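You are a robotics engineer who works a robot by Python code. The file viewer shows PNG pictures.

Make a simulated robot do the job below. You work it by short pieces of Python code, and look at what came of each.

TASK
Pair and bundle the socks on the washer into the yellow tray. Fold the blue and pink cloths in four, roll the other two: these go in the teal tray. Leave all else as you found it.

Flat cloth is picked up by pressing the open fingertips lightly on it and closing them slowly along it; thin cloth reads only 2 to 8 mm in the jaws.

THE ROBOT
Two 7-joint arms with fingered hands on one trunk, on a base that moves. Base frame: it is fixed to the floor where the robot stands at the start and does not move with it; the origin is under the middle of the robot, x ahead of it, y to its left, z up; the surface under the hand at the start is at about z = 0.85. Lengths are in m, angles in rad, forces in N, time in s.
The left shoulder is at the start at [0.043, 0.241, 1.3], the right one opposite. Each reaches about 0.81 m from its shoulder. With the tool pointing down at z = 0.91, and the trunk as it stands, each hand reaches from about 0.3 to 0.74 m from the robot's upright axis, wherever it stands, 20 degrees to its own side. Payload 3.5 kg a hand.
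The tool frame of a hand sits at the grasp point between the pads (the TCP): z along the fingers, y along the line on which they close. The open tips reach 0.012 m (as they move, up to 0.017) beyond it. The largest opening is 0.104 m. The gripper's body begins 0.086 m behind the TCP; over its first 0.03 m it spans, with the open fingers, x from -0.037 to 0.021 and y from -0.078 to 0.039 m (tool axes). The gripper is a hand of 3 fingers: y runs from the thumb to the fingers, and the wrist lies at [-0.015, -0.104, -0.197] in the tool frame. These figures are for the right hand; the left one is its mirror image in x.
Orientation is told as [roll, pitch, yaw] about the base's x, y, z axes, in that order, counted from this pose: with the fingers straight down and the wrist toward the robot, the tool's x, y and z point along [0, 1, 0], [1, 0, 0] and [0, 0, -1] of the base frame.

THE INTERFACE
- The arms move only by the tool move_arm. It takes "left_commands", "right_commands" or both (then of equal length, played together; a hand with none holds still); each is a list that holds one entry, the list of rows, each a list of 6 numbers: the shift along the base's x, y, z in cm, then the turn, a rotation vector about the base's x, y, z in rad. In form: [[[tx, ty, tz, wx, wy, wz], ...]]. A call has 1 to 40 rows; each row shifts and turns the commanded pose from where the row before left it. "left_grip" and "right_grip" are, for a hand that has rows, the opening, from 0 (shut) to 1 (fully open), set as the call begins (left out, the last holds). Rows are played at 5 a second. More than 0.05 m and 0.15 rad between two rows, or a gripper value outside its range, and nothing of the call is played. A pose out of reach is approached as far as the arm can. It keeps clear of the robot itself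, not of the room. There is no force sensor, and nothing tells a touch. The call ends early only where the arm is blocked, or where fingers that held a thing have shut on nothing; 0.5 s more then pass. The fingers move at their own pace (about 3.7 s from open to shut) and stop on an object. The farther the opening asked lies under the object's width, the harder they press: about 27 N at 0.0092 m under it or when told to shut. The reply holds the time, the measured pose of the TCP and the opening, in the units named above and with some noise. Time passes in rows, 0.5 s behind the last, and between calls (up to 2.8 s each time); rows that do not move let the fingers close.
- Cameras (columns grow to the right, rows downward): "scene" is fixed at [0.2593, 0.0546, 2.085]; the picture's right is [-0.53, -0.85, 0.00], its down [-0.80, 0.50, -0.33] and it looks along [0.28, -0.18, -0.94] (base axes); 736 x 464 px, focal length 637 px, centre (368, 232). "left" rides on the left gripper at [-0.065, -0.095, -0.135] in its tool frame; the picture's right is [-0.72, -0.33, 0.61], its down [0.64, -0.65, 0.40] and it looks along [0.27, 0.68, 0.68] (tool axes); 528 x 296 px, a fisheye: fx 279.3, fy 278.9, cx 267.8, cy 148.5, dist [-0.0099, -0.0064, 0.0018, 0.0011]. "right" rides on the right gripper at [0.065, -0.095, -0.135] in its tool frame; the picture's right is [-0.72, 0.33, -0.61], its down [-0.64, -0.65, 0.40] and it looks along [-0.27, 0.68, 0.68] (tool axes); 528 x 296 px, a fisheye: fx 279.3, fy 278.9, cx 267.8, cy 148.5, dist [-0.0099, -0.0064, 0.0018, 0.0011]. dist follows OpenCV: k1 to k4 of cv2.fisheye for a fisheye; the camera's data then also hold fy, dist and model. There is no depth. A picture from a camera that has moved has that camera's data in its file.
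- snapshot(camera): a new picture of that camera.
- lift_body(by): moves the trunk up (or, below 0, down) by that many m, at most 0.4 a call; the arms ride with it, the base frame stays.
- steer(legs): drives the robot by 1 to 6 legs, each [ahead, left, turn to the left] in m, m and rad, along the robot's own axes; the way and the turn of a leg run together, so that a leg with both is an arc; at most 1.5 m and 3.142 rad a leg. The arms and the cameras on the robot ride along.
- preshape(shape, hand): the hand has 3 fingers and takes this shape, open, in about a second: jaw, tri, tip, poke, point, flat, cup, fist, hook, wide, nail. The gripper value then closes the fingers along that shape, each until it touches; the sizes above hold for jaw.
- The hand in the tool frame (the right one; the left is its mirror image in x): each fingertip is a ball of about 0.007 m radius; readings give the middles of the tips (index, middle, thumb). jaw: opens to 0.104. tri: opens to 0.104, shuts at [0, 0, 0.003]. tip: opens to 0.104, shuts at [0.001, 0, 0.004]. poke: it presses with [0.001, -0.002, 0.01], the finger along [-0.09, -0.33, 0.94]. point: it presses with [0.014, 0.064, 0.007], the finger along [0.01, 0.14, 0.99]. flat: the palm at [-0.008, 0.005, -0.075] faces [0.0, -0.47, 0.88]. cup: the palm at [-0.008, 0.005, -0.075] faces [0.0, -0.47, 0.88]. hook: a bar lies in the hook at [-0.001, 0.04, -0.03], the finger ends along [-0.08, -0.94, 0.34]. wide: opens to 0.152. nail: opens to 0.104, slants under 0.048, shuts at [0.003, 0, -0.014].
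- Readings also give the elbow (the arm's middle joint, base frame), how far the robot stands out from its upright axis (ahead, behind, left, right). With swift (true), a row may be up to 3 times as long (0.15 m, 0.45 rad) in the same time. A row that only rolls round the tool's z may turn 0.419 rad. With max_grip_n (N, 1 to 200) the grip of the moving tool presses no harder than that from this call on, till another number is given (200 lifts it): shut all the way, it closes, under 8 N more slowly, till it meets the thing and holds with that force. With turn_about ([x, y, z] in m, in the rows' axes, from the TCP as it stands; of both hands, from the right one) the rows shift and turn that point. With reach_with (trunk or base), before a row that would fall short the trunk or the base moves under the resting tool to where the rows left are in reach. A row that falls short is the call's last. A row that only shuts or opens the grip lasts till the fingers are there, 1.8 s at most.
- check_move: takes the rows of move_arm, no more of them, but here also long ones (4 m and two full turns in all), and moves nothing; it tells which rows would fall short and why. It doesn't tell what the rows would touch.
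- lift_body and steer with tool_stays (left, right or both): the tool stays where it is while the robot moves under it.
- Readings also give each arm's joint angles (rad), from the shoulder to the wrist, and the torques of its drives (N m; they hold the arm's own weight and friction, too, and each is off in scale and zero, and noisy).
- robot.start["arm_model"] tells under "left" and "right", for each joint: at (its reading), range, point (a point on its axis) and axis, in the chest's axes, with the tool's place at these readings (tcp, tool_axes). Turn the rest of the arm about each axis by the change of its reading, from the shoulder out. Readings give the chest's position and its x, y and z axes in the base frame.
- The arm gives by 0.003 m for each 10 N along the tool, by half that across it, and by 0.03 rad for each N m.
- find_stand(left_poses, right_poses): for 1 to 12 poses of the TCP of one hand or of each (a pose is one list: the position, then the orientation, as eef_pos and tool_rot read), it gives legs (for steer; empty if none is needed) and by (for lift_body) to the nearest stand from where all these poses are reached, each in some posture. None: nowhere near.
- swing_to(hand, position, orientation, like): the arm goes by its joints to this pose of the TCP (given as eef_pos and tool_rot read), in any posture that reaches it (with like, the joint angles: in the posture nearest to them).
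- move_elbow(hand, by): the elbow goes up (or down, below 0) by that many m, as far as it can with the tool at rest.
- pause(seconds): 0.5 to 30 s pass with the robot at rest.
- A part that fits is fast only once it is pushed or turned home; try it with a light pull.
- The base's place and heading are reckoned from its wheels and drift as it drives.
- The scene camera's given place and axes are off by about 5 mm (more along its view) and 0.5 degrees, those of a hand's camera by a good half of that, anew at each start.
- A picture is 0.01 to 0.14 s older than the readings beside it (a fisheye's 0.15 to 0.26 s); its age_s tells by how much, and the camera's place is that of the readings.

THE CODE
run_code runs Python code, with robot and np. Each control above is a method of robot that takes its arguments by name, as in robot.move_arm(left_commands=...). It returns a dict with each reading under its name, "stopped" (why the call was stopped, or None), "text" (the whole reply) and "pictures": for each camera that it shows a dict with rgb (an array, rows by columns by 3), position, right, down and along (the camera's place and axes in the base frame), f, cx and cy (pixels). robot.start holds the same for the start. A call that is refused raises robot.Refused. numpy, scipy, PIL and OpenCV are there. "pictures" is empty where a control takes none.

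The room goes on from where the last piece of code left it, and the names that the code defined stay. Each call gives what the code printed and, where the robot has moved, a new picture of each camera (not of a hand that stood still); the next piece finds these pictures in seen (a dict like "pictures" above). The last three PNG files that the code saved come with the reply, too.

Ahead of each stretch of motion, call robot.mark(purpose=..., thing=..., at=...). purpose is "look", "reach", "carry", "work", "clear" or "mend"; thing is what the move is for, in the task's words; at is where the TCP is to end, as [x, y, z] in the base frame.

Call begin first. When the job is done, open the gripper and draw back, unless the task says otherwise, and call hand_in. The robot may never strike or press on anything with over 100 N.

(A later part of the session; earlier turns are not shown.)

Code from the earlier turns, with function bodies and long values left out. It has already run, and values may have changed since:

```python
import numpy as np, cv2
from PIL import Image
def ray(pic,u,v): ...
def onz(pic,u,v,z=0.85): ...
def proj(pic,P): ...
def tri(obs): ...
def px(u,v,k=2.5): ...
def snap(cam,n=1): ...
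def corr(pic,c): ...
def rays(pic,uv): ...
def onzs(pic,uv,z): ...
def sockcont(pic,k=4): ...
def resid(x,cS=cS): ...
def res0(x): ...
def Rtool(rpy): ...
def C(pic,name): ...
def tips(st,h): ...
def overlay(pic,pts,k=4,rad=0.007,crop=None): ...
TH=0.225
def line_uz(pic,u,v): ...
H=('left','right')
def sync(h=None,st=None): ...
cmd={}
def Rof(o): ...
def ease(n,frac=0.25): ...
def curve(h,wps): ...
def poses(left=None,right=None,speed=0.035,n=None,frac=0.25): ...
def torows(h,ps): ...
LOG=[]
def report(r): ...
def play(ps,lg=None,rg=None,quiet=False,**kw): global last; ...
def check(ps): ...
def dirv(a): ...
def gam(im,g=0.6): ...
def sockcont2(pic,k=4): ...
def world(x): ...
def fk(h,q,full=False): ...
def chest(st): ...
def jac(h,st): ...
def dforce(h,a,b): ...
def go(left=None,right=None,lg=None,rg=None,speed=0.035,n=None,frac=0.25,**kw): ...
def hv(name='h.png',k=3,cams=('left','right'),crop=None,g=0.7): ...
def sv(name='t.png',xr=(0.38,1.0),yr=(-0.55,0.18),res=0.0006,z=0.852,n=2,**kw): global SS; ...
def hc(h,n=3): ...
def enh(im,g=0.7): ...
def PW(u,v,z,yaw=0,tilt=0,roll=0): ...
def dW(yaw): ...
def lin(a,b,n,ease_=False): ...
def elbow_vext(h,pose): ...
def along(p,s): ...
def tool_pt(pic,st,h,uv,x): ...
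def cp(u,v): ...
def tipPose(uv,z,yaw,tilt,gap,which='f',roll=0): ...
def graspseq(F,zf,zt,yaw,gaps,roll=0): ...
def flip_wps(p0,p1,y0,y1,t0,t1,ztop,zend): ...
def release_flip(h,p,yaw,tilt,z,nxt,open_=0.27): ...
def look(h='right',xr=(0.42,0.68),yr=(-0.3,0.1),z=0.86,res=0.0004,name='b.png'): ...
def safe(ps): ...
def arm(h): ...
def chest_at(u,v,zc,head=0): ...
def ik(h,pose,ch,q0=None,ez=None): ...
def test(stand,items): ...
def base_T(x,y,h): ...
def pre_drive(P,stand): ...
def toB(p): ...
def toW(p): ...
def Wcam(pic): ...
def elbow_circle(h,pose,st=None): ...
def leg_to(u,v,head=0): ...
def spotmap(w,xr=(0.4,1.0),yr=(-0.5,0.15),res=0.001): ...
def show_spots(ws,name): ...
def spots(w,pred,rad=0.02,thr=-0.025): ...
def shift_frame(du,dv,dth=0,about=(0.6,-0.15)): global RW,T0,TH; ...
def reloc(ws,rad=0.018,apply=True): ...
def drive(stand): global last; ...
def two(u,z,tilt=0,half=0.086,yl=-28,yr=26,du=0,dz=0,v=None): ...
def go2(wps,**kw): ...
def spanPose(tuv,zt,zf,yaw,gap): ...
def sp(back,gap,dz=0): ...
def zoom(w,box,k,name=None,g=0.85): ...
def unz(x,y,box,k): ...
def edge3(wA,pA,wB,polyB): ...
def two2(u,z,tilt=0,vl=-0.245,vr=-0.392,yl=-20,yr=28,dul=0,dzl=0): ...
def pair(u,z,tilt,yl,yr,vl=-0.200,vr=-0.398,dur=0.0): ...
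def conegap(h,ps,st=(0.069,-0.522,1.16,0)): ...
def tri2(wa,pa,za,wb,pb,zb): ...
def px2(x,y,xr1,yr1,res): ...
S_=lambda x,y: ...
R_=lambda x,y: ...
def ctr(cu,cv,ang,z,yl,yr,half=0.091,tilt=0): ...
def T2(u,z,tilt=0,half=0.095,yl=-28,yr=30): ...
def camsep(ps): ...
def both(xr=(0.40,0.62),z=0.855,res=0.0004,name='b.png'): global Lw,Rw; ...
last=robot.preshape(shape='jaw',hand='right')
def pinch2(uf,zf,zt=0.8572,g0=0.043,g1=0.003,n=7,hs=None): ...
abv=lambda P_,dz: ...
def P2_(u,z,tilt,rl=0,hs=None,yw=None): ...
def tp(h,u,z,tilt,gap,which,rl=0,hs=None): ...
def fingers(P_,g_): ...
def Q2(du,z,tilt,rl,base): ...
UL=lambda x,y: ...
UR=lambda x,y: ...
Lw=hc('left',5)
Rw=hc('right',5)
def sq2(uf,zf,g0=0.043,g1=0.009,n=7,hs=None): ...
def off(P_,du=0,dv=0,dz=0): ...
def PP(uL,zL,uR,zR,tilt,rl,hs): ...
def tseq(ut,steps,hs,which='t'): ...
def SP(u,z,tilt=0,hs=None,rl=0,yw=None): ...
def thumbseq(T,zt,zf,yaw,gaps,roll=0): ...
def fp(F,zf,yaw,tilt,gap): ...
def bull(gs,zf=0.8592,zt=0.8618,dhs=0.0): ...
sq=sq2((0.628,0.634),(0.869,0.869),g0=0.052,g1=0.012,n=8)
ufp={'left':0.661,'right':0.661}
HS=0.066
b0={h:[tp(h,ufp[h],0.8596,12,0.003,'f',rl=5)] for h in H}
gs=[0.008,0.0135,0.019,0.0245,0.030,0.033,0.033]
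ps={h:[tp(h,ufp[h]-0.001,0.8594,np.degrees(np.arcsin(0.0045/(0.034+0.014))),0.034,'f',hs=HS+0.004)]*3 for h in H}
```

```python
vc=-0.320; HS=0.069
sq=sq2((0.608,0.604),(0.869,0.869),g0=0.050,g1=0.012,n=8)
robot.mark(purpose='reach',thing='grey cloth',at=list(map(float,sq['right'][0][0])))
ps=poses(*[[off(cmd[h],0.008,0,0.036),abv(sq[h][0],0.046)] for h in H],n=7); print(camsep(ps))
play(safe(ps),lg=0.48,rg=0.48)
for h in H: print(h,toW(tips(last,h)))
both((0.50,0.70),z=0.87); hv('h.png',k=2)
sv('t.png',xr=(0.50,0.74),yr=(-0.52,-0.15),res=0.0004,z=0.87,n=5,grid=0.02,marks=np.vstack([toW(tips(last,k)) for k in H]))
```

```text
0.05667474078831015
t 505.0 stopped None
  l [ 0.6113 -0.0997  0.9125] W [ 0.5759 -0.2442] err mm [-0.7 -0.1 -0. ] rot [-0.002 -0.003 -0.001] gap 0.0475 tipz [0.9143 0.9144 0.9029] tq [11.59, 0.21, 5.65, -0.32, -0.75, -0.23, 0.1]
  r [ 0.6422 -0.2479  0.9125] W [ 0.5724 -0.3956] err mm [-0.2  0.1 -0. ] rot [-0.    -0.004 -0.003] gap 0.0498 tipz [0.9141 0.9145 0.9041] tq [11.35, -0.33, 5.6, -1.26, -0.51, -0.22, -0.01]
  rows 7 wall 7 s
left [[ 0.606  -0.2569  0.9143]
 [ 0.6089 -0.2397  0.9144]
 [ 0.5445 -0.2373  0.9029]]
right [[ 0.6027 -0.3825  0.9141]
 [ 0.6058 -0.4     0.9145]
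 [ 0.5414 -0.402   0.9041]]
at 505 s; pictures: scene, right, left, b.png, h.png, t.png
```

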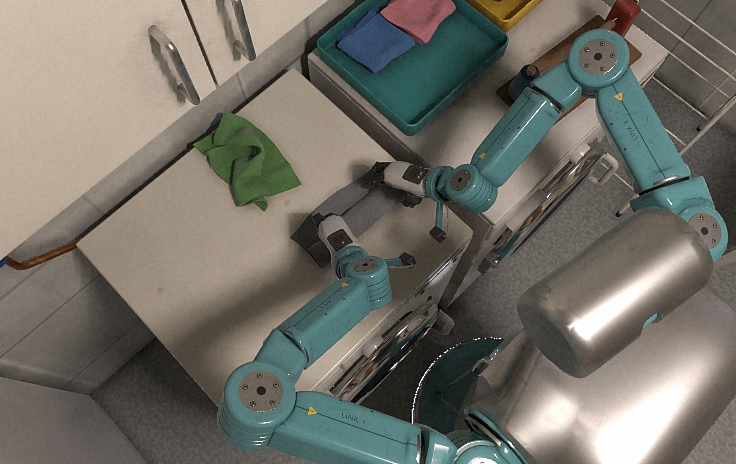

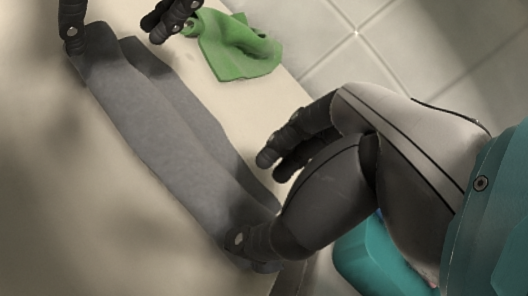

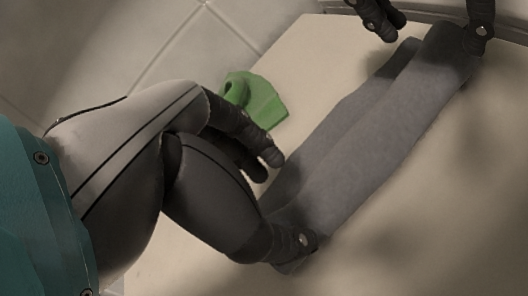

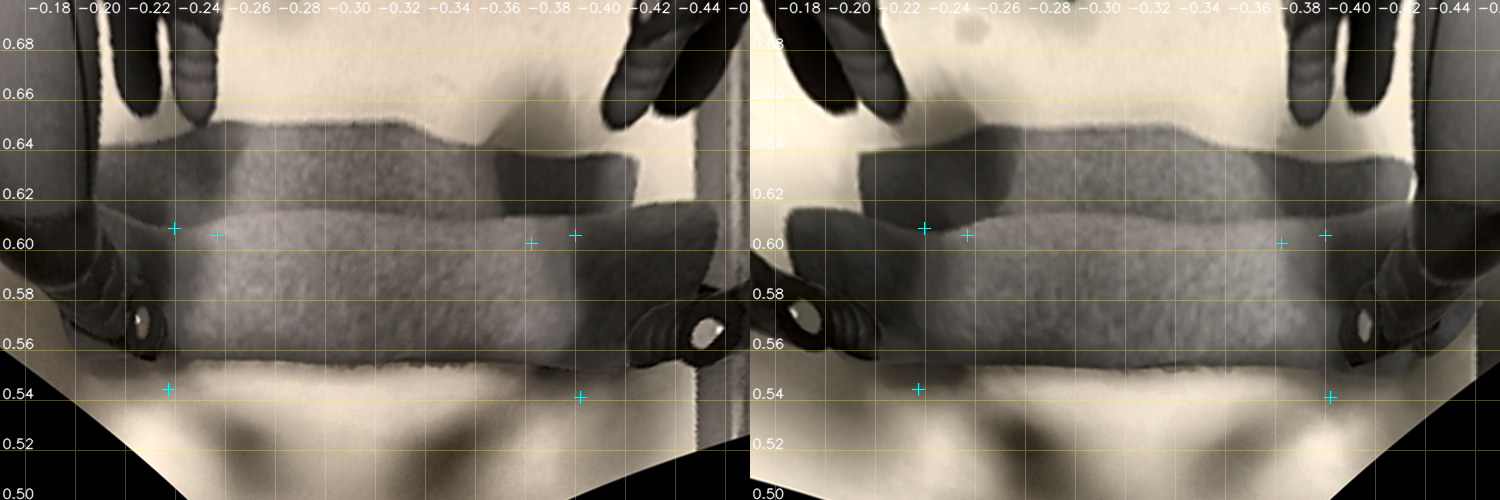

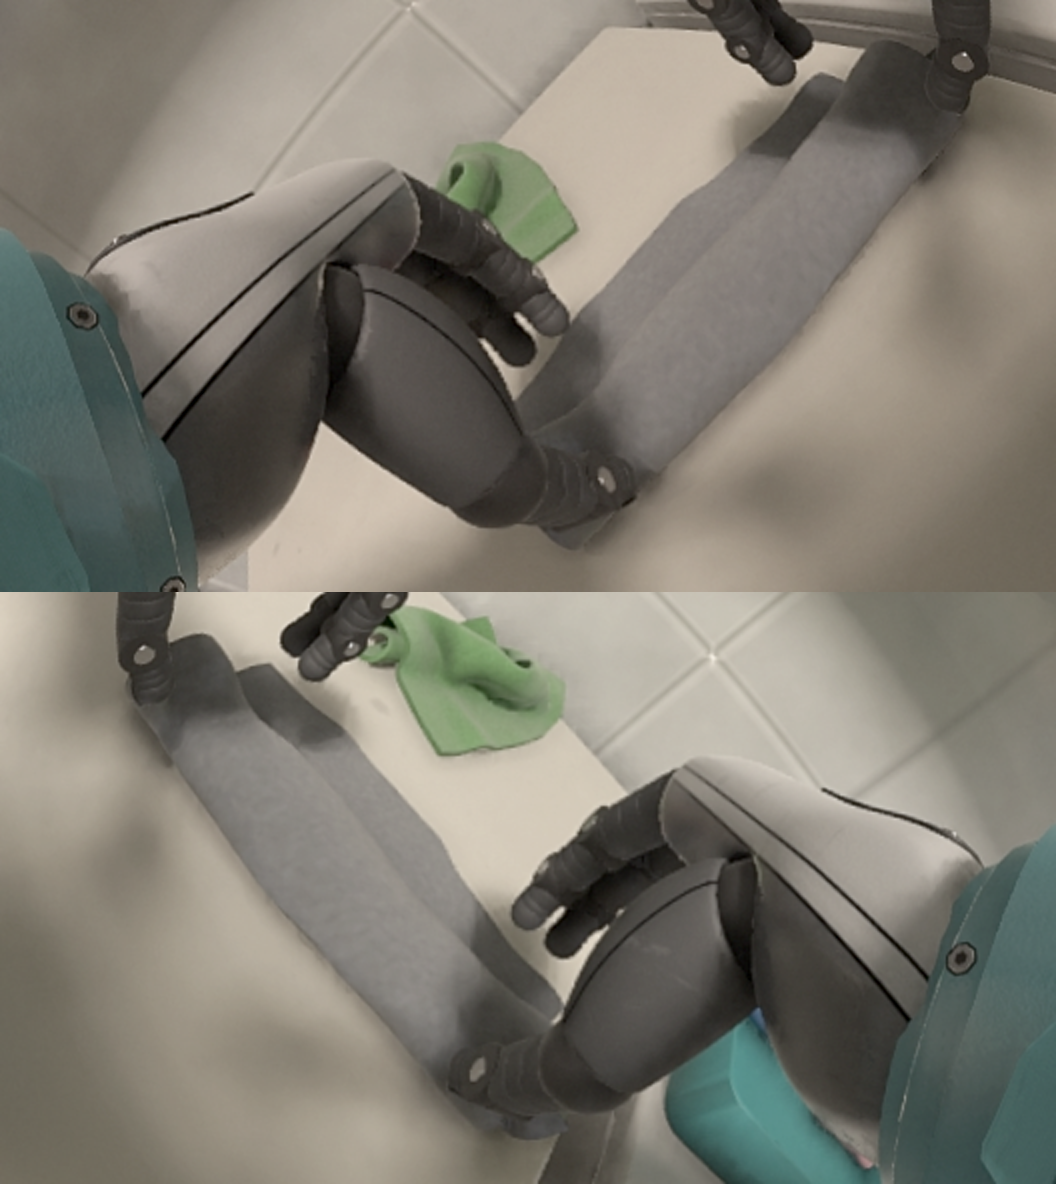

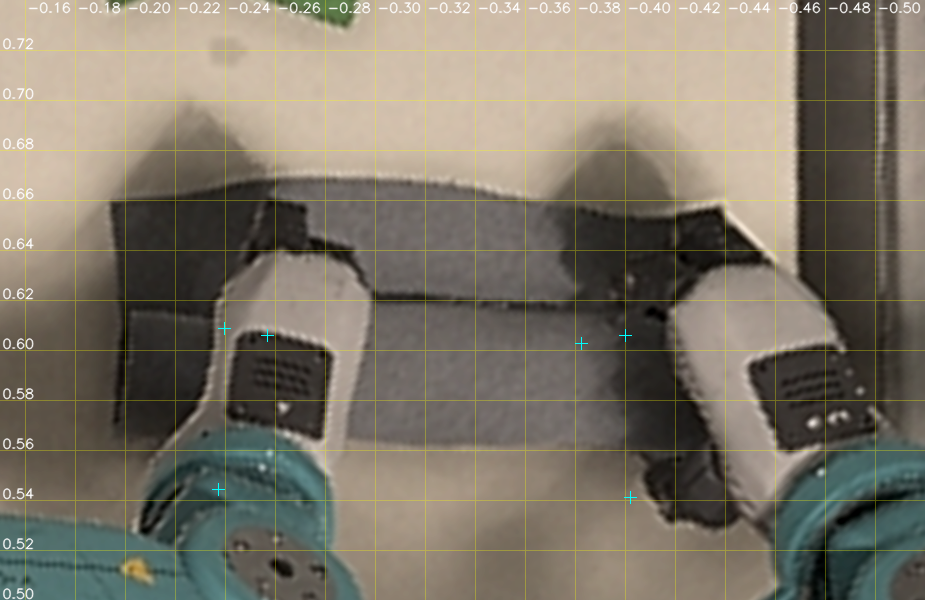

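```python
sq=sq2((0.607,0.607),(0.868,0.868),g0=0.050,g1=0.012,n=8)
ps=poses(*[[sq[h][0]] for h in H],n=5)
play(safe(ps))
for h in H: print(h,toW(tips(last,h)))
robot.mark(purpose='work',thing='grey cloth',at=list(map(float,sq['right'][-1][0])))
ps={h:sq[h]+[sq[h][-1]]*2 for h in H}; print(camsep(ps))
play(safe(ps),lg=0,rg=0,max_grip_n=8)
for h in H: print(h,toW(tips(last,h)),last[h+'_fingertips'])
both((0.50,0.70),z=0.87,name='t.png')
wp=[PP(0.594,0.881,0.594,0.881,8,4,0.072),PP(0.604,0.891,0.604,0.891,24,9,0.074),PP(0.620,0.891,0.620,0.891,38,11,0.075)]
ps=poses([w[0] for w in wp],[w[1] for w in wp],n=9); print(camsep(ps),len(ps['left']))
assert camsep(ps)>0.04
play(safe(ps))
for h in H: print(h,toW(tips(last,h)),last[h+'_fingertips'])
both((0.52,0.72),z=0.875); hv('h.png',k=2)
```

```text
t 506.6 stopped None
  l [ 0.611  -0.0998  0.8675] W [ 0.5756 -0.2443] err mm [0.  0.1 1.5] rot [0.002 0.001 0.   ] gap 0.0487 tipz [0.8687 0.8693 0.8585] tq [11.22, -0.37, 4.66, -0.33, -0.45, -0.04, 0.07]
  r [ 0.6455 -0.2465  0.8676] W [ 0.5759 -0.395 ] err mm [0.2 0.8 1.6] rot [ 0.002 -0.005 -0.002] gap 0.0501 tipz [0.8688 0.8692 0.8596] tq [10.12, -0.51, 4.42, -0.83, -0.46, -0.06, 0.08]
  rows 5 wall 4 s
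left [[ 0.6057 -0.2569  0.8687]
 [ 0.6089 -0.2404  0.8693]
 [ 0.544  -0.2373  0.8585]]
right [[ 0.6063 -0.3818  0.8688]
 [ 0.6094 -0.3994  0.8692]
 [ 0.5448 -0.4014  0.8596]]
0.07201737358517907
t 510.9 stopped None
  l [ 0.6289 -0.0997  0.8683] W [ 0.5931 -0.2482] err mm [-0.8 -0.2  1.6] rot [ 0.002 -0.002 -0.002] gap 0.0106 tipz [0.868  0.8681 0.8615] tq [10.43, 0.15, 4.3, -0.21, -0.26, -0.29, -0.01]
  r [ 0.6619 -0.2395  0.8682] W [ 0.5935 -0.3919] err mm [-0.4 -0.2  1.5] rot [0.    0.004 0.005] gap 0.0062 tipz [0.8658 0.8674 0.8603] tq [10.19, 0.35, 4.31, -0.58, -0.29, -0.32, -0.01]
  rows 10 wall 30 s
left [[ 0.6026 -0.2571  0.868 ]
 [ 0.6065 -0.2395  0.8681]
 [ 0.5803 -0.2477  0.8615]] [[-0.0067, 0.0104, 0.0042], [0.0113, 0.0105, 0.0042], [-0.0022, -0.0142, 0.0019]]
right [[ 0.601  -0.3837  0.8658]
 [ 0.6054 -0.3996  0.8674]
 [ 0.5815 -0.3936  0.8603]] [[0.0064, 0.0077, 0.0054], [-0.0101, 0.0091, 0.0042], [0.0008, -0.0141, 0.0032]]
0.06751386398819509 9
t 513.6 stopped None
  l [ 0.6539 -0.091   0.8911] W [ 0.6194 -0.2454] err mm [-0.5 -0.5  0.1] rot [ 0.    -0.003 -0.   ] gap 0.0097 tipz [0.8836 0.8813 0.8986] tq [16.84, 1.16, 4.41, -1.94, -0.39, -0.17, -0.05]
  r [ 0.688  -0.2353  0.8915] W [ 0.6199 -0.3937] err mm [-0.4  1.3  0.5] rot [-0.     0.004  0.003] gap 0.0043 tipz [0.8853 0.8835 0.898 ] tq [16.06, 1.88, 3.83, -1.91, -0.25, -0.29, -0.08]
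  rows 9 wall 13 s
left [[ 0.6231 -0.2527  0.8836]
 [ 0.6259 -0.2358  0.8813]
 [ 0.6055 -0.244   0.8986]] [[-0.0057, 0.0087, 0.0039], [0.0115, 0.0095, 0.0029], [-0.001, -0.0155, 0.0028]]
right [[ 0.6208 -0.3867  0.8853]
 [ 0.6243 -0.4028  0.8835]
 [ 0.6053 -0.3953  0.898 ]] [[0.0059, 0.0057, 0.0046], [-0.0106, 0.0068, 0.0028], [0.0007, -0.0155, 0.0041]]
at 514 s; pictures: scene, right, left, t.png, b.png, h.png
```

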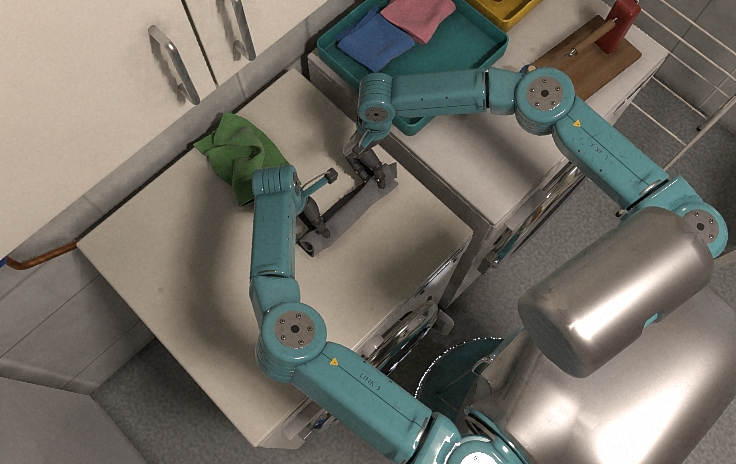

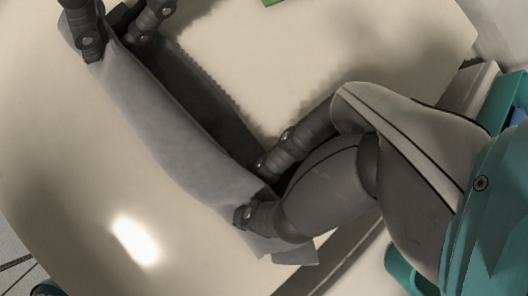

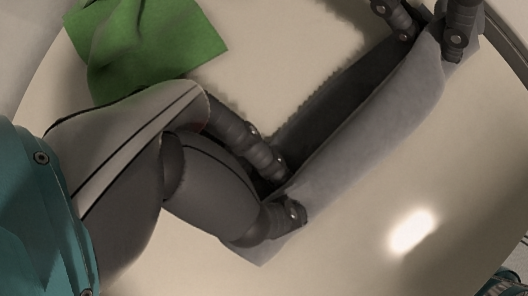

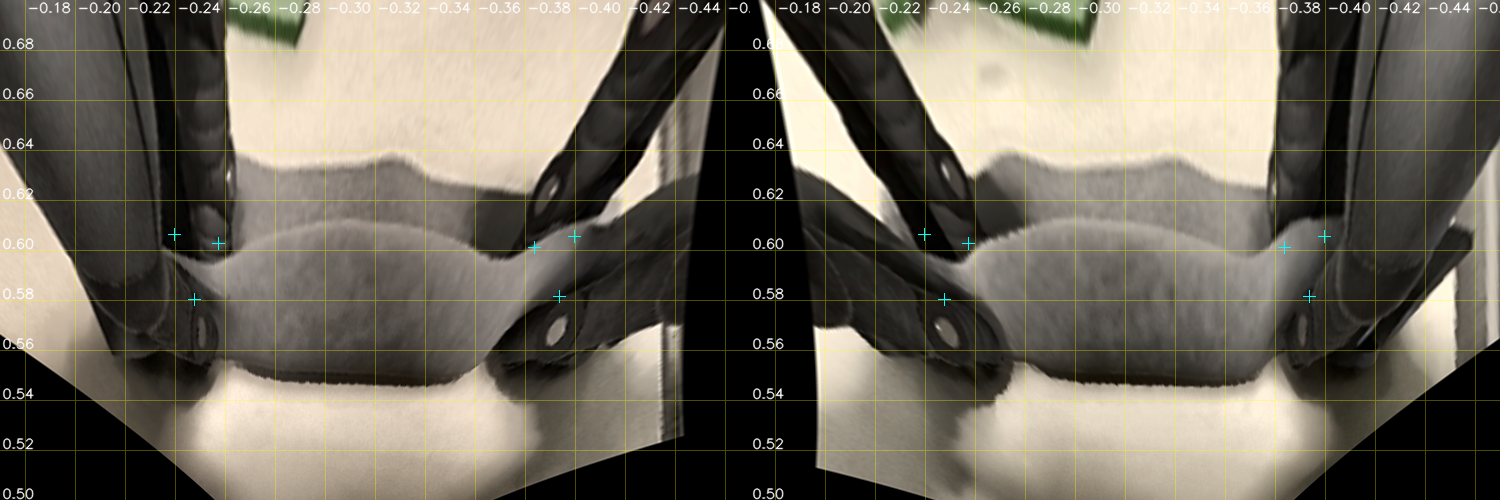

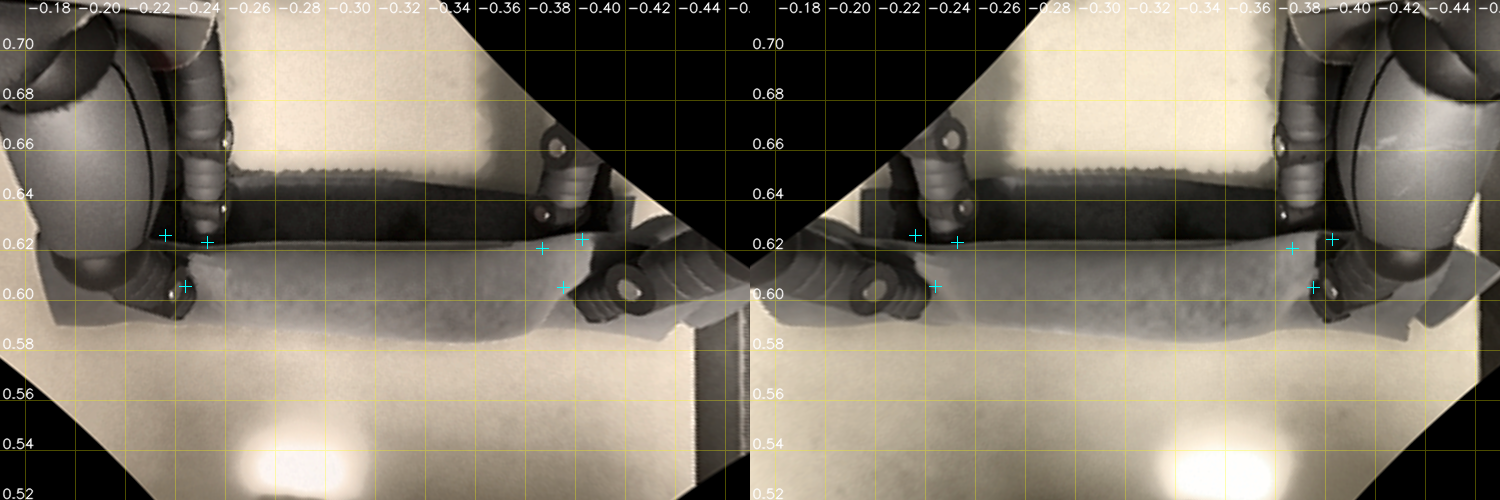

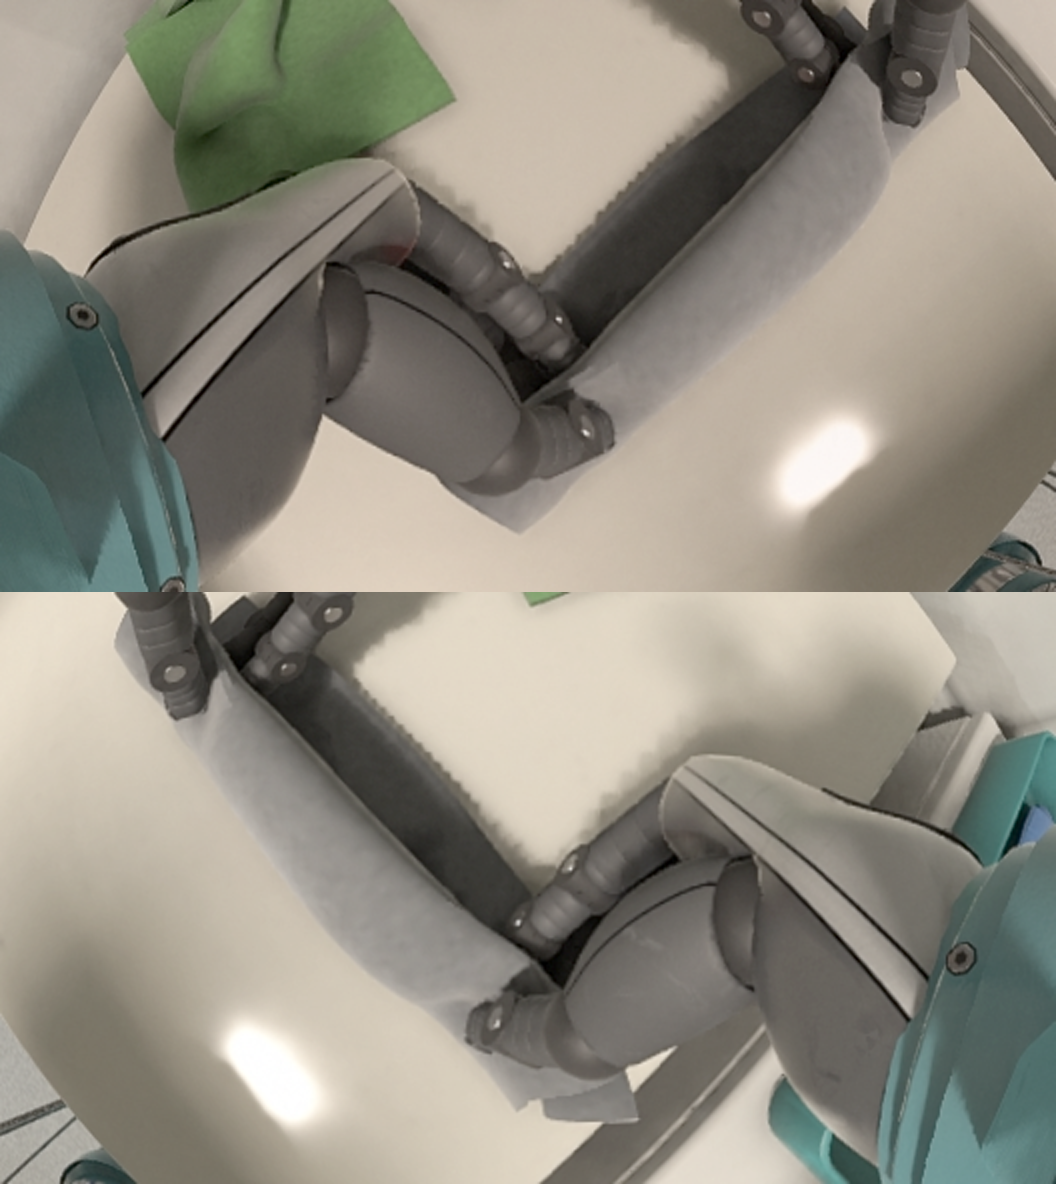

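```python
bs=[tuple(np.round(toW(np.r_[r['robot x, y, heading'][:2],0])[:2],3))+(round(float(np.degrees(r['robot x, y, heading'][2]-TH))),round(r['chest position'][2],2)) for r in LOG]
print(sorted(set(bs),key=lambda x:x[1]))
sv('t.png',xr=(0.42,1.0),yr=(-1.12,-0.48),res=0.0006,z=0.855,n=4,grid=0.05)
```

```text
[(np.float64(0.058), np.float64(-0.619), -1, 1.16), (np.float64(0.068), np.float64(-0.519), 0, 1.16), (np.float64(0.065), np.float64(-0.34), 0, 1.16), (np.float64(0.065), np.float64(-0.339), 0, 1.16), (np.float64(0.07), np.float64(-0.284), 0, 1.16), (np.float64(0.099), np.float64(-0.082), 10, 1.16), (np.float64(0.058), np.float64(-0.045), 0, 1.16), (np.float64(0.006), np.float64(-0.01), -13, 1.16), (np.float64(0.006), np.float64(-0.01), -13, 1.3)]
at 514 s; pictures: t.png
```

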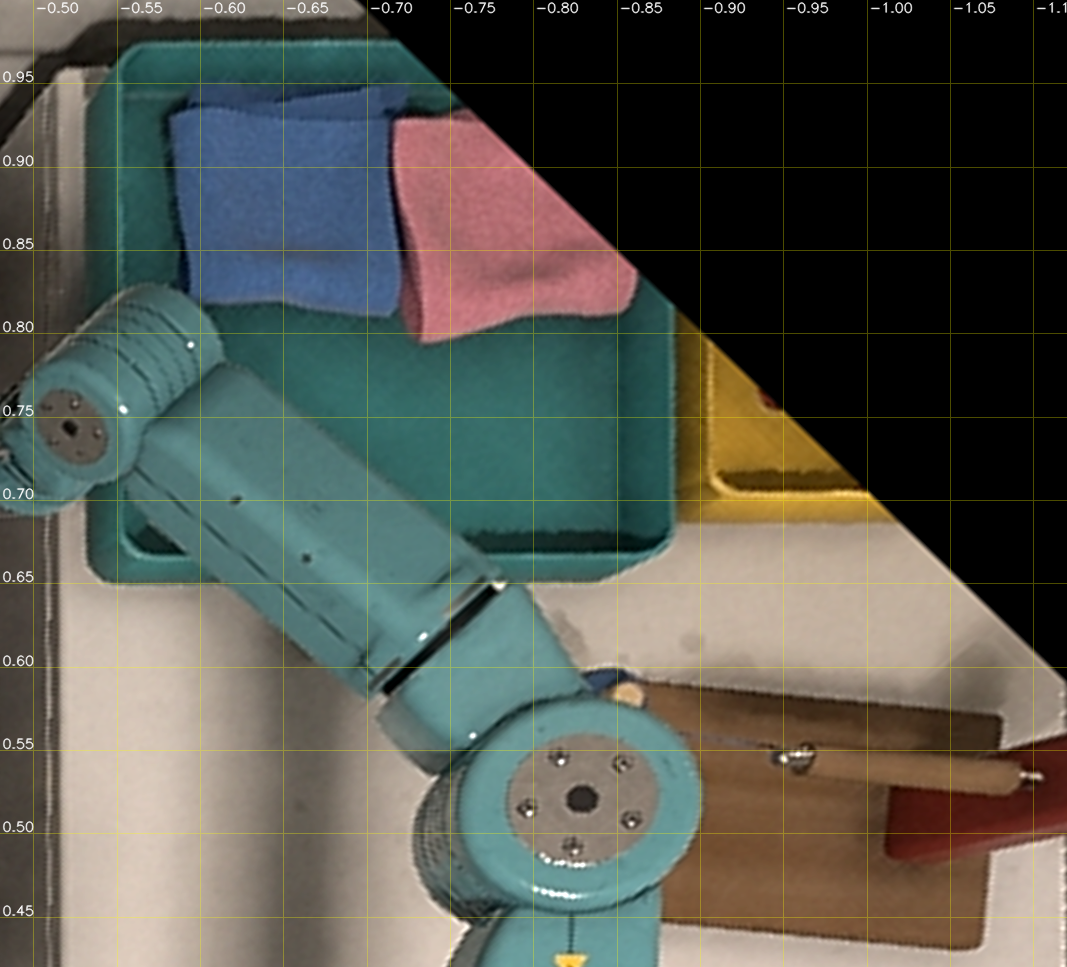

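```python
def TP(u,z,tilt,rl,v=-0.687,hs=0.075,yw=12): return PW(u,v+hs,z,-yw,tilt,-rl),PW(u,v-hs,z,yw,tilt,rl)
items=[]
for nm,P_ in (('A',TP(0.775,0.912,4,8)),('B',TP(0.708,0.891,24,10)),('C',TP(0.722,0.879,24,8)),('rel',TP(0.735,0.882,-10,0)),('hi',TP(0.76,0.985,0,8))):
    items+=[(nm,'left',P_[0]),(nm,'right',P_[1])]
for st in [(0.068,-0.687,1.16,0),(0.068,-0.687,1.10,0),(0.068,-0.64,1.16,0)]:
    print(st); test(st,items)
```

```text
(0.068, -0.687, 1.16, 0)
  A        l err 0.000 q4 0.73 q6 -1.05 q2 0.14 q7 0.40 elbow [ 0.44 -0.43  1.11]
  A        r err 0.000 q4 0.73 q6 -1.05 q2 0.14 q7 0.40 elbow [ 0.44 -0.94  1.11]
  B        l err 0.000 q4 0.62 q6 -1.37 q2 0.07 q7 0.36 elbow [ 0.44 -0.45  1.1 ]
  B        r err 0.000 q4 0.61 q6 -1.37 q2 0.06 q7 0.36 elbow [ 0.44 -0.92  1.1 ]
  C        l err 0.021 q4 0.20 q6 -1.32 q2 -0.15 q7 0.12 elbow [ 0.44 -0.51  1.13]
  C        r err 0.021 q4 0.20 q6 -1.31 q2 -0.15 q7 0.12 elbow [ 0.44 -0.87  1.13]
  rel      l err 0.000 q4 1.37 q6 -0.97 q2 0.40 q7 0.98 elbow [ 0.42 -0.36  1.08]
  rel      r err 0.000 q4 1.37 q6 -0.97 q2 0.40 q7 0.98 elbow [ 0.42 -1.02  1.08]
  hi       l err 0.000 q4 1.04 q6 -1.11 q2 0.29 q7 0.59 elbow [ 0.44 -0.39  1.14]
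  hi       r err 0.000 q4 1.03 q6 -1.11 q2 0.29 q7 0.59 elbow [ 0.44 -0.99  1.14]
(0.068, -0.687, 1.1, 0)
  A        l err 0.000 q4 0.93 q6 -1.15 q2 0.23 q7 0.53 elbow [ 0.46 -0.4   1.08]
  A        r err 0.000 q4 0.93 q6 -1.15 q2 0.23 q7 0.53 elbow [ 0.46 -0.97  1.08]
  B        l err 0.000 q4 0.85 q6 -1.45 q2 0.18 q7 0.51 elbow [ 0.46 -0.42  1.07]
  B        r err 0.000 q4 0.85 q6 -1.45 q2 0.18 q7 0.51 elbow [ 0.46 -0.95  1.07]
  C        l err 0.000 q4 0.68 q6 -1.46 q2 0.08 q7 0.40 elbow [ 0.46 -0.45  1.07]
  C        r err 0.000 q4 0.67 q6 -1.46 q2 0.08 q7 0.40 elbow [ 0.46 -0.93  1.07]
  rel      l err 0.000 q4 1.51 q6 -1.10 q2 0.45 q7 0.99 elbow [ 0.44 -0.34  1.05]
  rel      r err 0.000 q4 1.51 q6 -1.10 q2 0.45 q7 0.99 elbow [ 0.44 -1.03  1.05]
  hi       l err 0.000 q4 1.12 q6 -1.22 q2 0.32 q7 0.63 elbow [ 0.46 -0.38  1.11]
  hi       r err 0.000 q4 1.12 q6 -1.22 q2 0.32 q7 0.63 elbow [ 0.46 -1.    1.11]
(0.068, -0.64, 1.16, 0)
  A        l err 0.000 q4 0.57 q6 -1.06 q2 -0.03 q7 0.38 elbow [ 0.44 -0.43  1.11]
  A        r err 0.000 q4 0.81 q6 -1.04 q2 0.27 q7 0.36 elbow [ 0.44 -0.93  1.11]
  B        l err 0.000 q4 0.34 q6 -1.38 q2 -0.18 q7 0.26 elbow [ 0.44 -0.47  1.11]
  B        r err 0.000 q4 0.72 q6 -1.37 q2 0.20 q7 0.34 elbow [ 0.44 -0.92  1.1 ]
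  C        l err 0.113 q4 0.20 q6 -1.24 q2 -0.20 q7 0.23 elbow [ 0.43 -0.48  1.13]
  C        r err 0.000 q4 0.46 q6 -1.40 q2 0.03 q7 0.16 elbow [ 0.44 -0.87  1.1 ]
  rel      l err 0.000 q4 1.28 q6 -1.00 q2 0.26 q7 1.02 elbow [ 0.43 -0.35  1.08]
  rel      r err 0.000 q4 1.43 q6 -0.93 q2 0.52 q7 0.91 elbow [ 0.41 -1.01  1.08]
  hi       l err 0.000 q4 0.94 q6 -1.12 q2 0.15 q7 0.63 elbow [ 0.45 -0.38  1.14]
  hi       r err 0.000 q4 1.09 q6 -1.10 q2 0.40 q7 0.53 elbow [ 0.43 -0.97  1.14]
at 514 s; pictures: none, as the robot has not moved
```

```python
sv('t.png',xr=(0.38,1.0),yr=(-1.15,0.18),res=0.001,grid=0.05)
both(xr=(0.52,0.72),z=0.875,name='b.png')
Image.fromarray(np.hstack([enh(Lw['rgb']),enh(Rw['rgb'])])).resize((1584,444)).save('h.png')
```

```text
at 514 s; pictures: t.png, b.png, h.png
```

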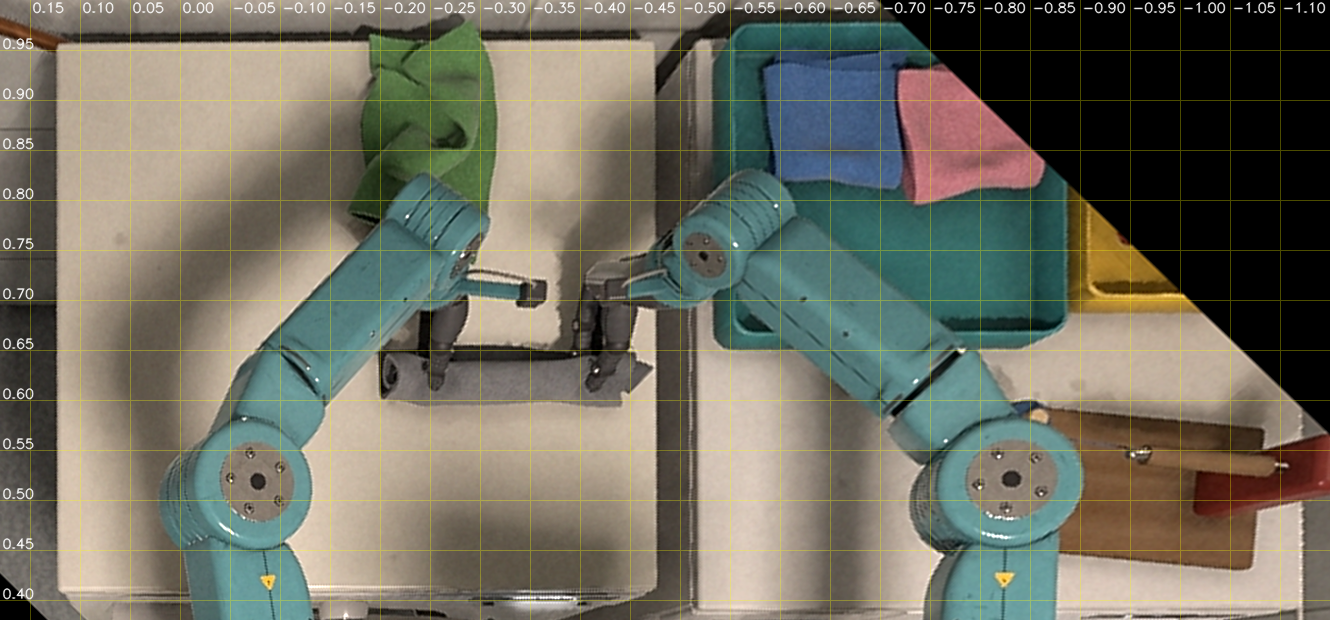

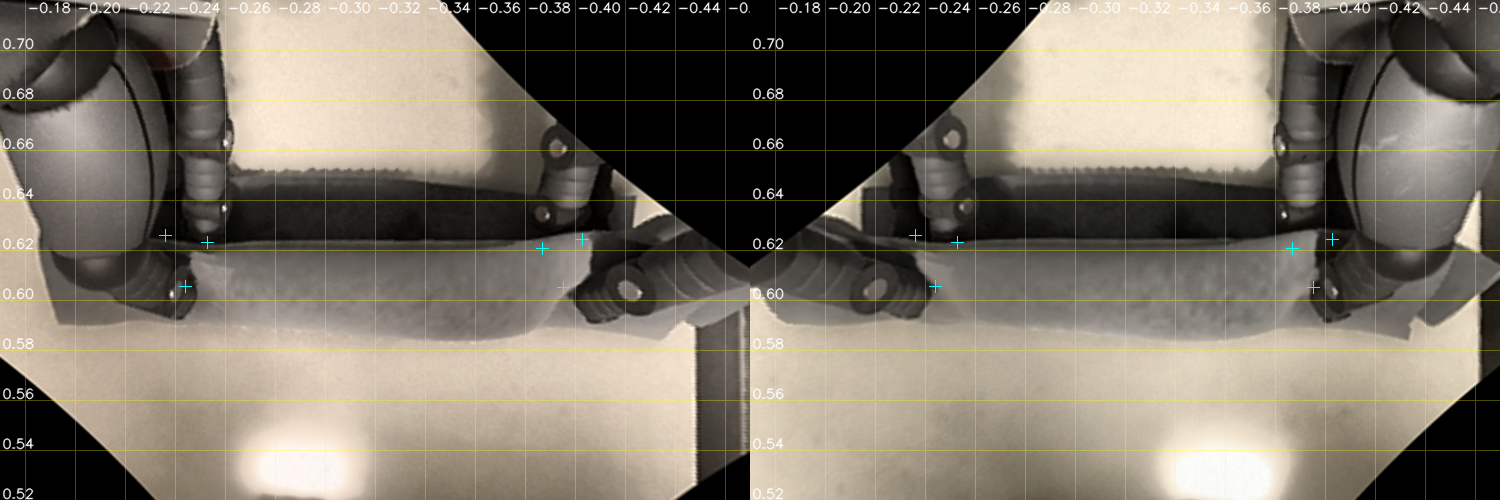

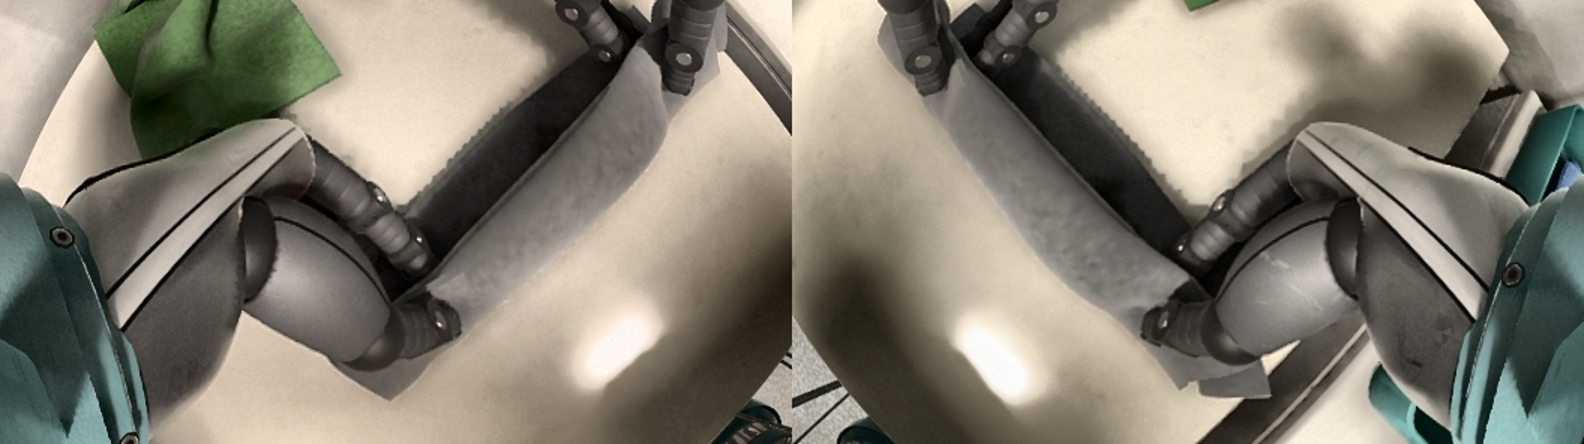

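```python
p=snap('scene',2); Image.fromarray(p['rgb']).resize((1472,928),Image.LANCZOS).save('s.png')
st=(0.068,-0.687,1.16,0)
items=[]
for nm,a in (('hi',(0.76,0.985,4,4)),('A',(0.775,0.912,4,4)),('B',(0.708,0.891,20,8)),('C',(0.722,0.879,19,7)),('rel',(0.735,0.875,-10,2)),('push',(0.76,0.875,-10,2))):
    P=TP(*a); items+= [(nm,'left',P[0]),(nm,'right',P[1])]
    print(nm,'camsep',camsep({'left':[P[0]],'right':[P[1]]}))
test(st,items)
print([toW(cmd[h][0]) for h in H], toW(last['right_elbow']))
```

```text
hi camsep 0.07694239175743882
A camsep 0.07694239175743879
B camsep 0.07765539346285052
C camsep 0.07411302046066003
rel camsep 0.08094410658185386
push camsep 0.08094410658185383
  hi       l err 0.000 q4 0.90 q6 -1.21 q2 0.20 q7 0.51 elbow [ 0.45 -0.41  1.14]
  hi       r err 0.000 q4 0.90 q6 -1.21 q2 0.20 q7 0.51 elbow [ 0.45 -0.96  1.14]
  A        l err 0.000 q4 0.73 q6 -1.08 q2 0.12 q7 0.41 elbow [ 0.44 -0.44  1.11]
  A        r err 0.000 q4 0.73 q6 -1.09 q2 0.11 q7 0.41 elbow [ 0.44 -0.93  1.1 ]
  B        l err 0.000 q4 0.81 q6 -1.30 q2 0.16 q7 0.47 elbow [ 0.44 -0.43  1.1 ]
  B        r err 0.000 q4 0.81 q6 -1.30 q2 0.16 q7 0.47 elbow [ 0.44 -0.95  1.1 ]
  C        l err 0.000 q4 0.67 q6 -1.28 q2 0.08 q7 0.38 elbow [ 0.44 -0.45  1.1 ]
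  C        r err 0.000 q4 0.67 q6 -1.27 q2 0.08 q7 0.38 elbow [ 0.44 -0.93  1.1 ]
  rel      l err 0.000 q4 1.36 q6 -0.93 q2 0.41 q7 0.98 elbow [ 0.42 -0.35  1.08]
  rel      r err 0.000 q4 1.36 q6 -0.93 q2 0.41 q7 0.98 elbow [ 0.42 -1.02  1.08]
  push     l err 0.000 q4 1.20 q6 -0.87 q2 0.34 q7 0.88 elbow [ 0.43 -0.37  1.08]
  push     r err 0.000 q4 1.20 q6 -0.87 q2 0.34 q7 0.88 elbow [ 0.43 -1.    1.08]
[array([ 0.62 , -0.245,  0.891]), array([ 0.62 , -0.395,  0.891])] [ 0.4485 -0.605   1.16  ]
at 514 s; pictures: s.png
```

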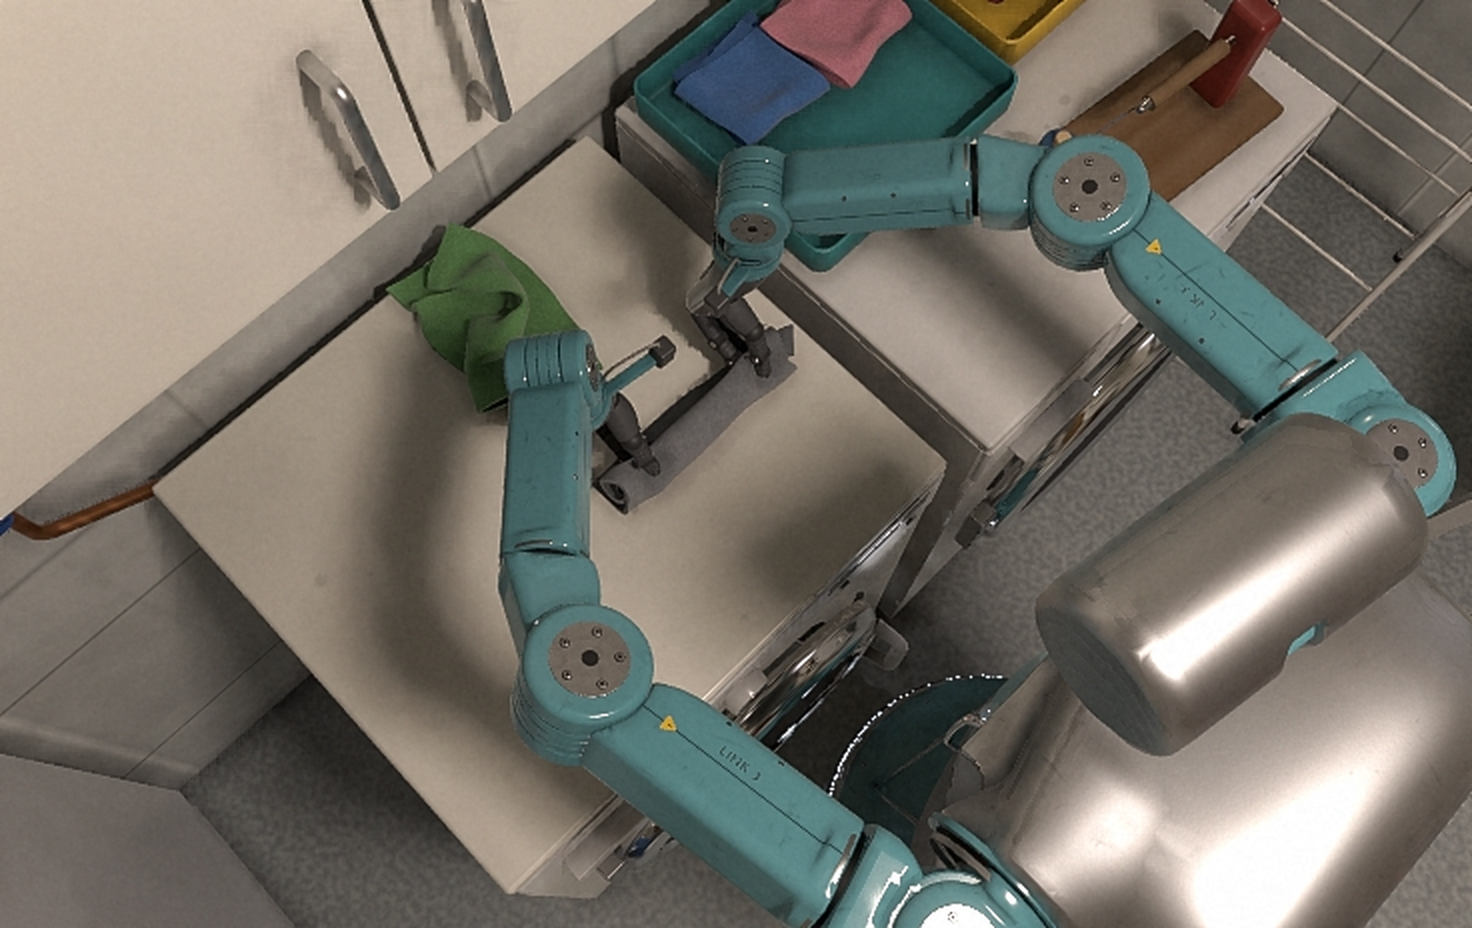

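```python
st=(0.068,-0.680,1.16,0)
Phi=TP(0.755,0.99,8,7,v=-0.687)
pre=[pre_drive(P,st) for P in Phi]
print([toW(p[0]) for p in pre])
robot.mark(purpose='carry',thing='grey cloth (rolled)',at=[float(x) for x in (Phi[0][0]+Phi[1][0])/2])
w1=TP(0.635,0.925,30,10,v=-0.322)
w2=TP(0.69,0.975,16,8,v=-0.334)
ps=poses([w1[0],w2[0],pre[0]],[w1[1],w2[1],pre[1]],n=11)
print(camsep(ps)); safe(ps)
play(ps)
print(last['left_fingertips'],last['right_fingertips'],toW(last['right_elbow']))
Lw=hc('left',2);Rw=hc('right',2)
Image.fromarray(np.hstack([enh(Lw['rgb']),enh(Rw['rgb'])])).resize((1584,444)).save('h.png')
sv('t.png',xr=(0.6,1.0),yr=(-0.55,-0.1),res=0.0005,z=0.98,grid=0.05)
```

```text
[array([ 0.7517, -0.2706,  0.99  ]), array([ 0.7519, -0.4206,  0.99  ])]
0.07044157400412329
t 516.5 stopped None
  l [ 0.7878 -0.0852  0.9897] W [ 0.7511 -0.2701] err mm [-0.7  0.4 -0.3] rot [0.    0.003 0.   ] gap 0.0098 tipz [0.9847 0.9829 0.9894] tq [16.8, 0.63, 4.54, -2.85, -0.39, 0.22, -0.09]
  r [ 0.8225 -0.2309  0.9899] W [ 0.7519 -0.4199] err mm [-0.2  0.7 -0.1] rot [-0.002 -0.001 -0.001] gap 0.0043 tipz [0.9843 0.9835 0.9891] tq [16.55, 1.96, 4.0, -2.41, -0.42, 0.22, -0.05]
  rows 11 wall 20 s
[[-0.0066, 0.0102, 0.0044], [0.0108, 0.0102, 0.0041], [-0.0018, -0.0128, 0.0024]] [[0.0062, 0.008, 0.0053], [-0.0107, 0.0081, 0.0041], [0.0016, -0.0144, 0.0031]] [ 0.4438 -0.6163  1.203 ]
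at 517 s; pictures: scene, right, left, h.png, t.png
```

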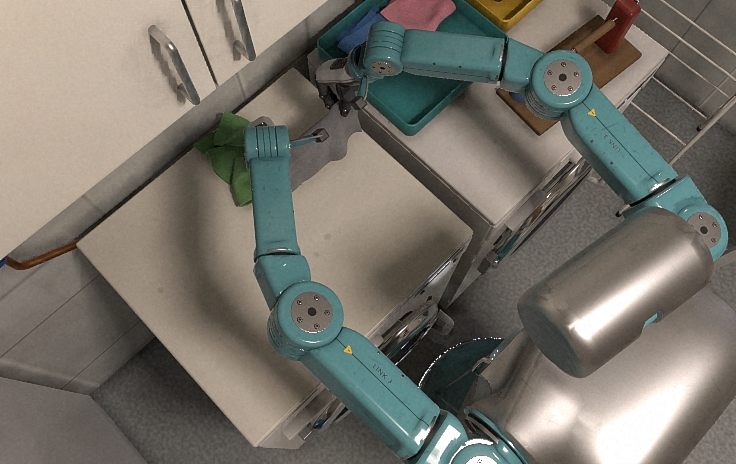

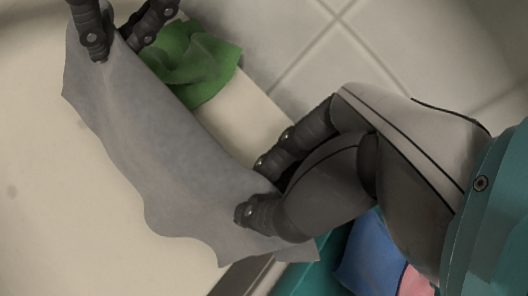

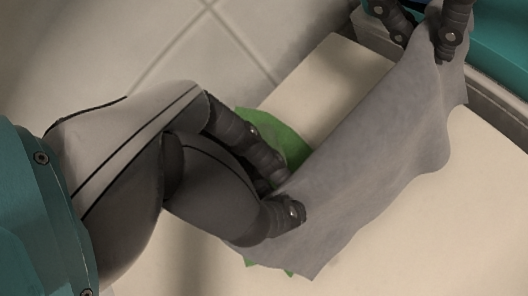

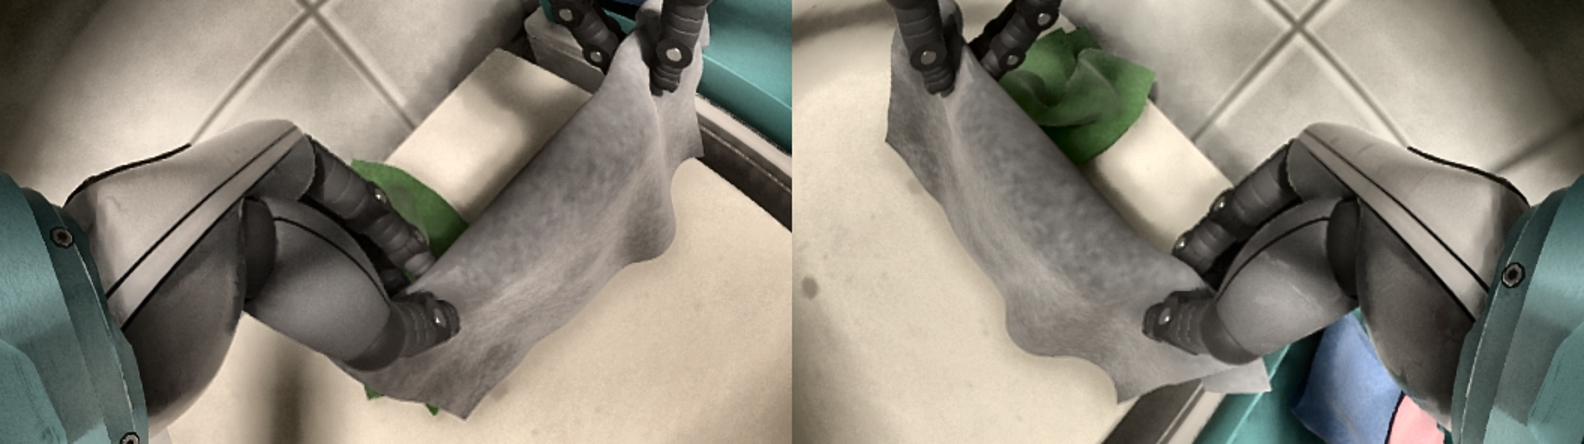

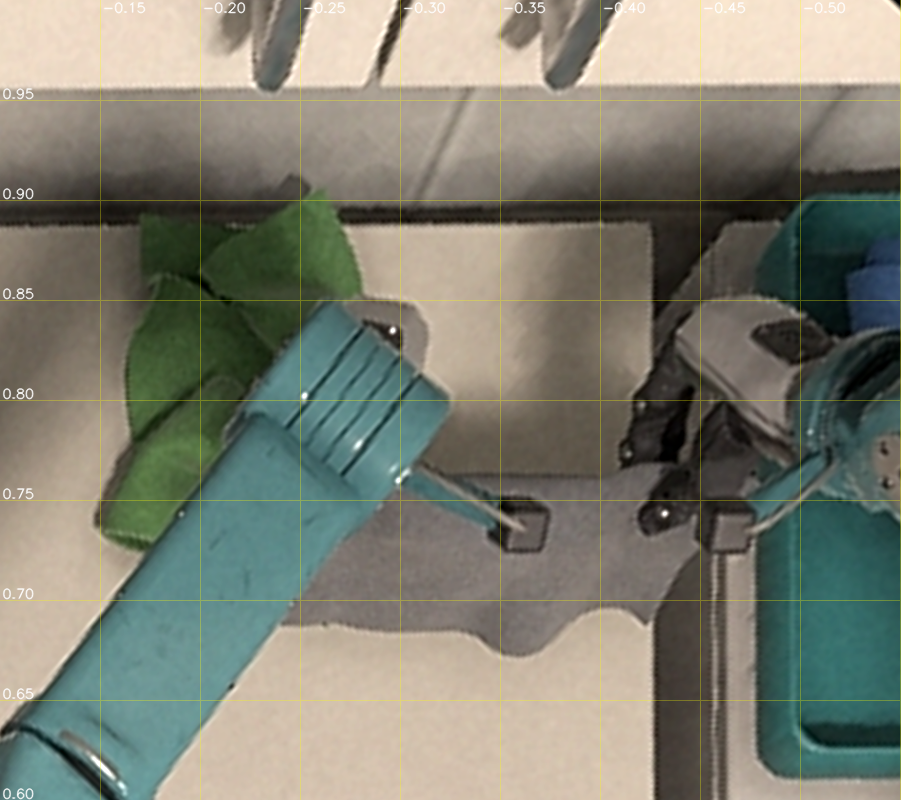

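```python
Image.fromarray(np.vstack([np.array(Image.fromarray(enh(w['rgb'])).resize((1584,888),Image.BICUBIC)) for w in (Lw,Rw)])).save('h.png')
```

```text
at 517 s; pictures: h.png
```

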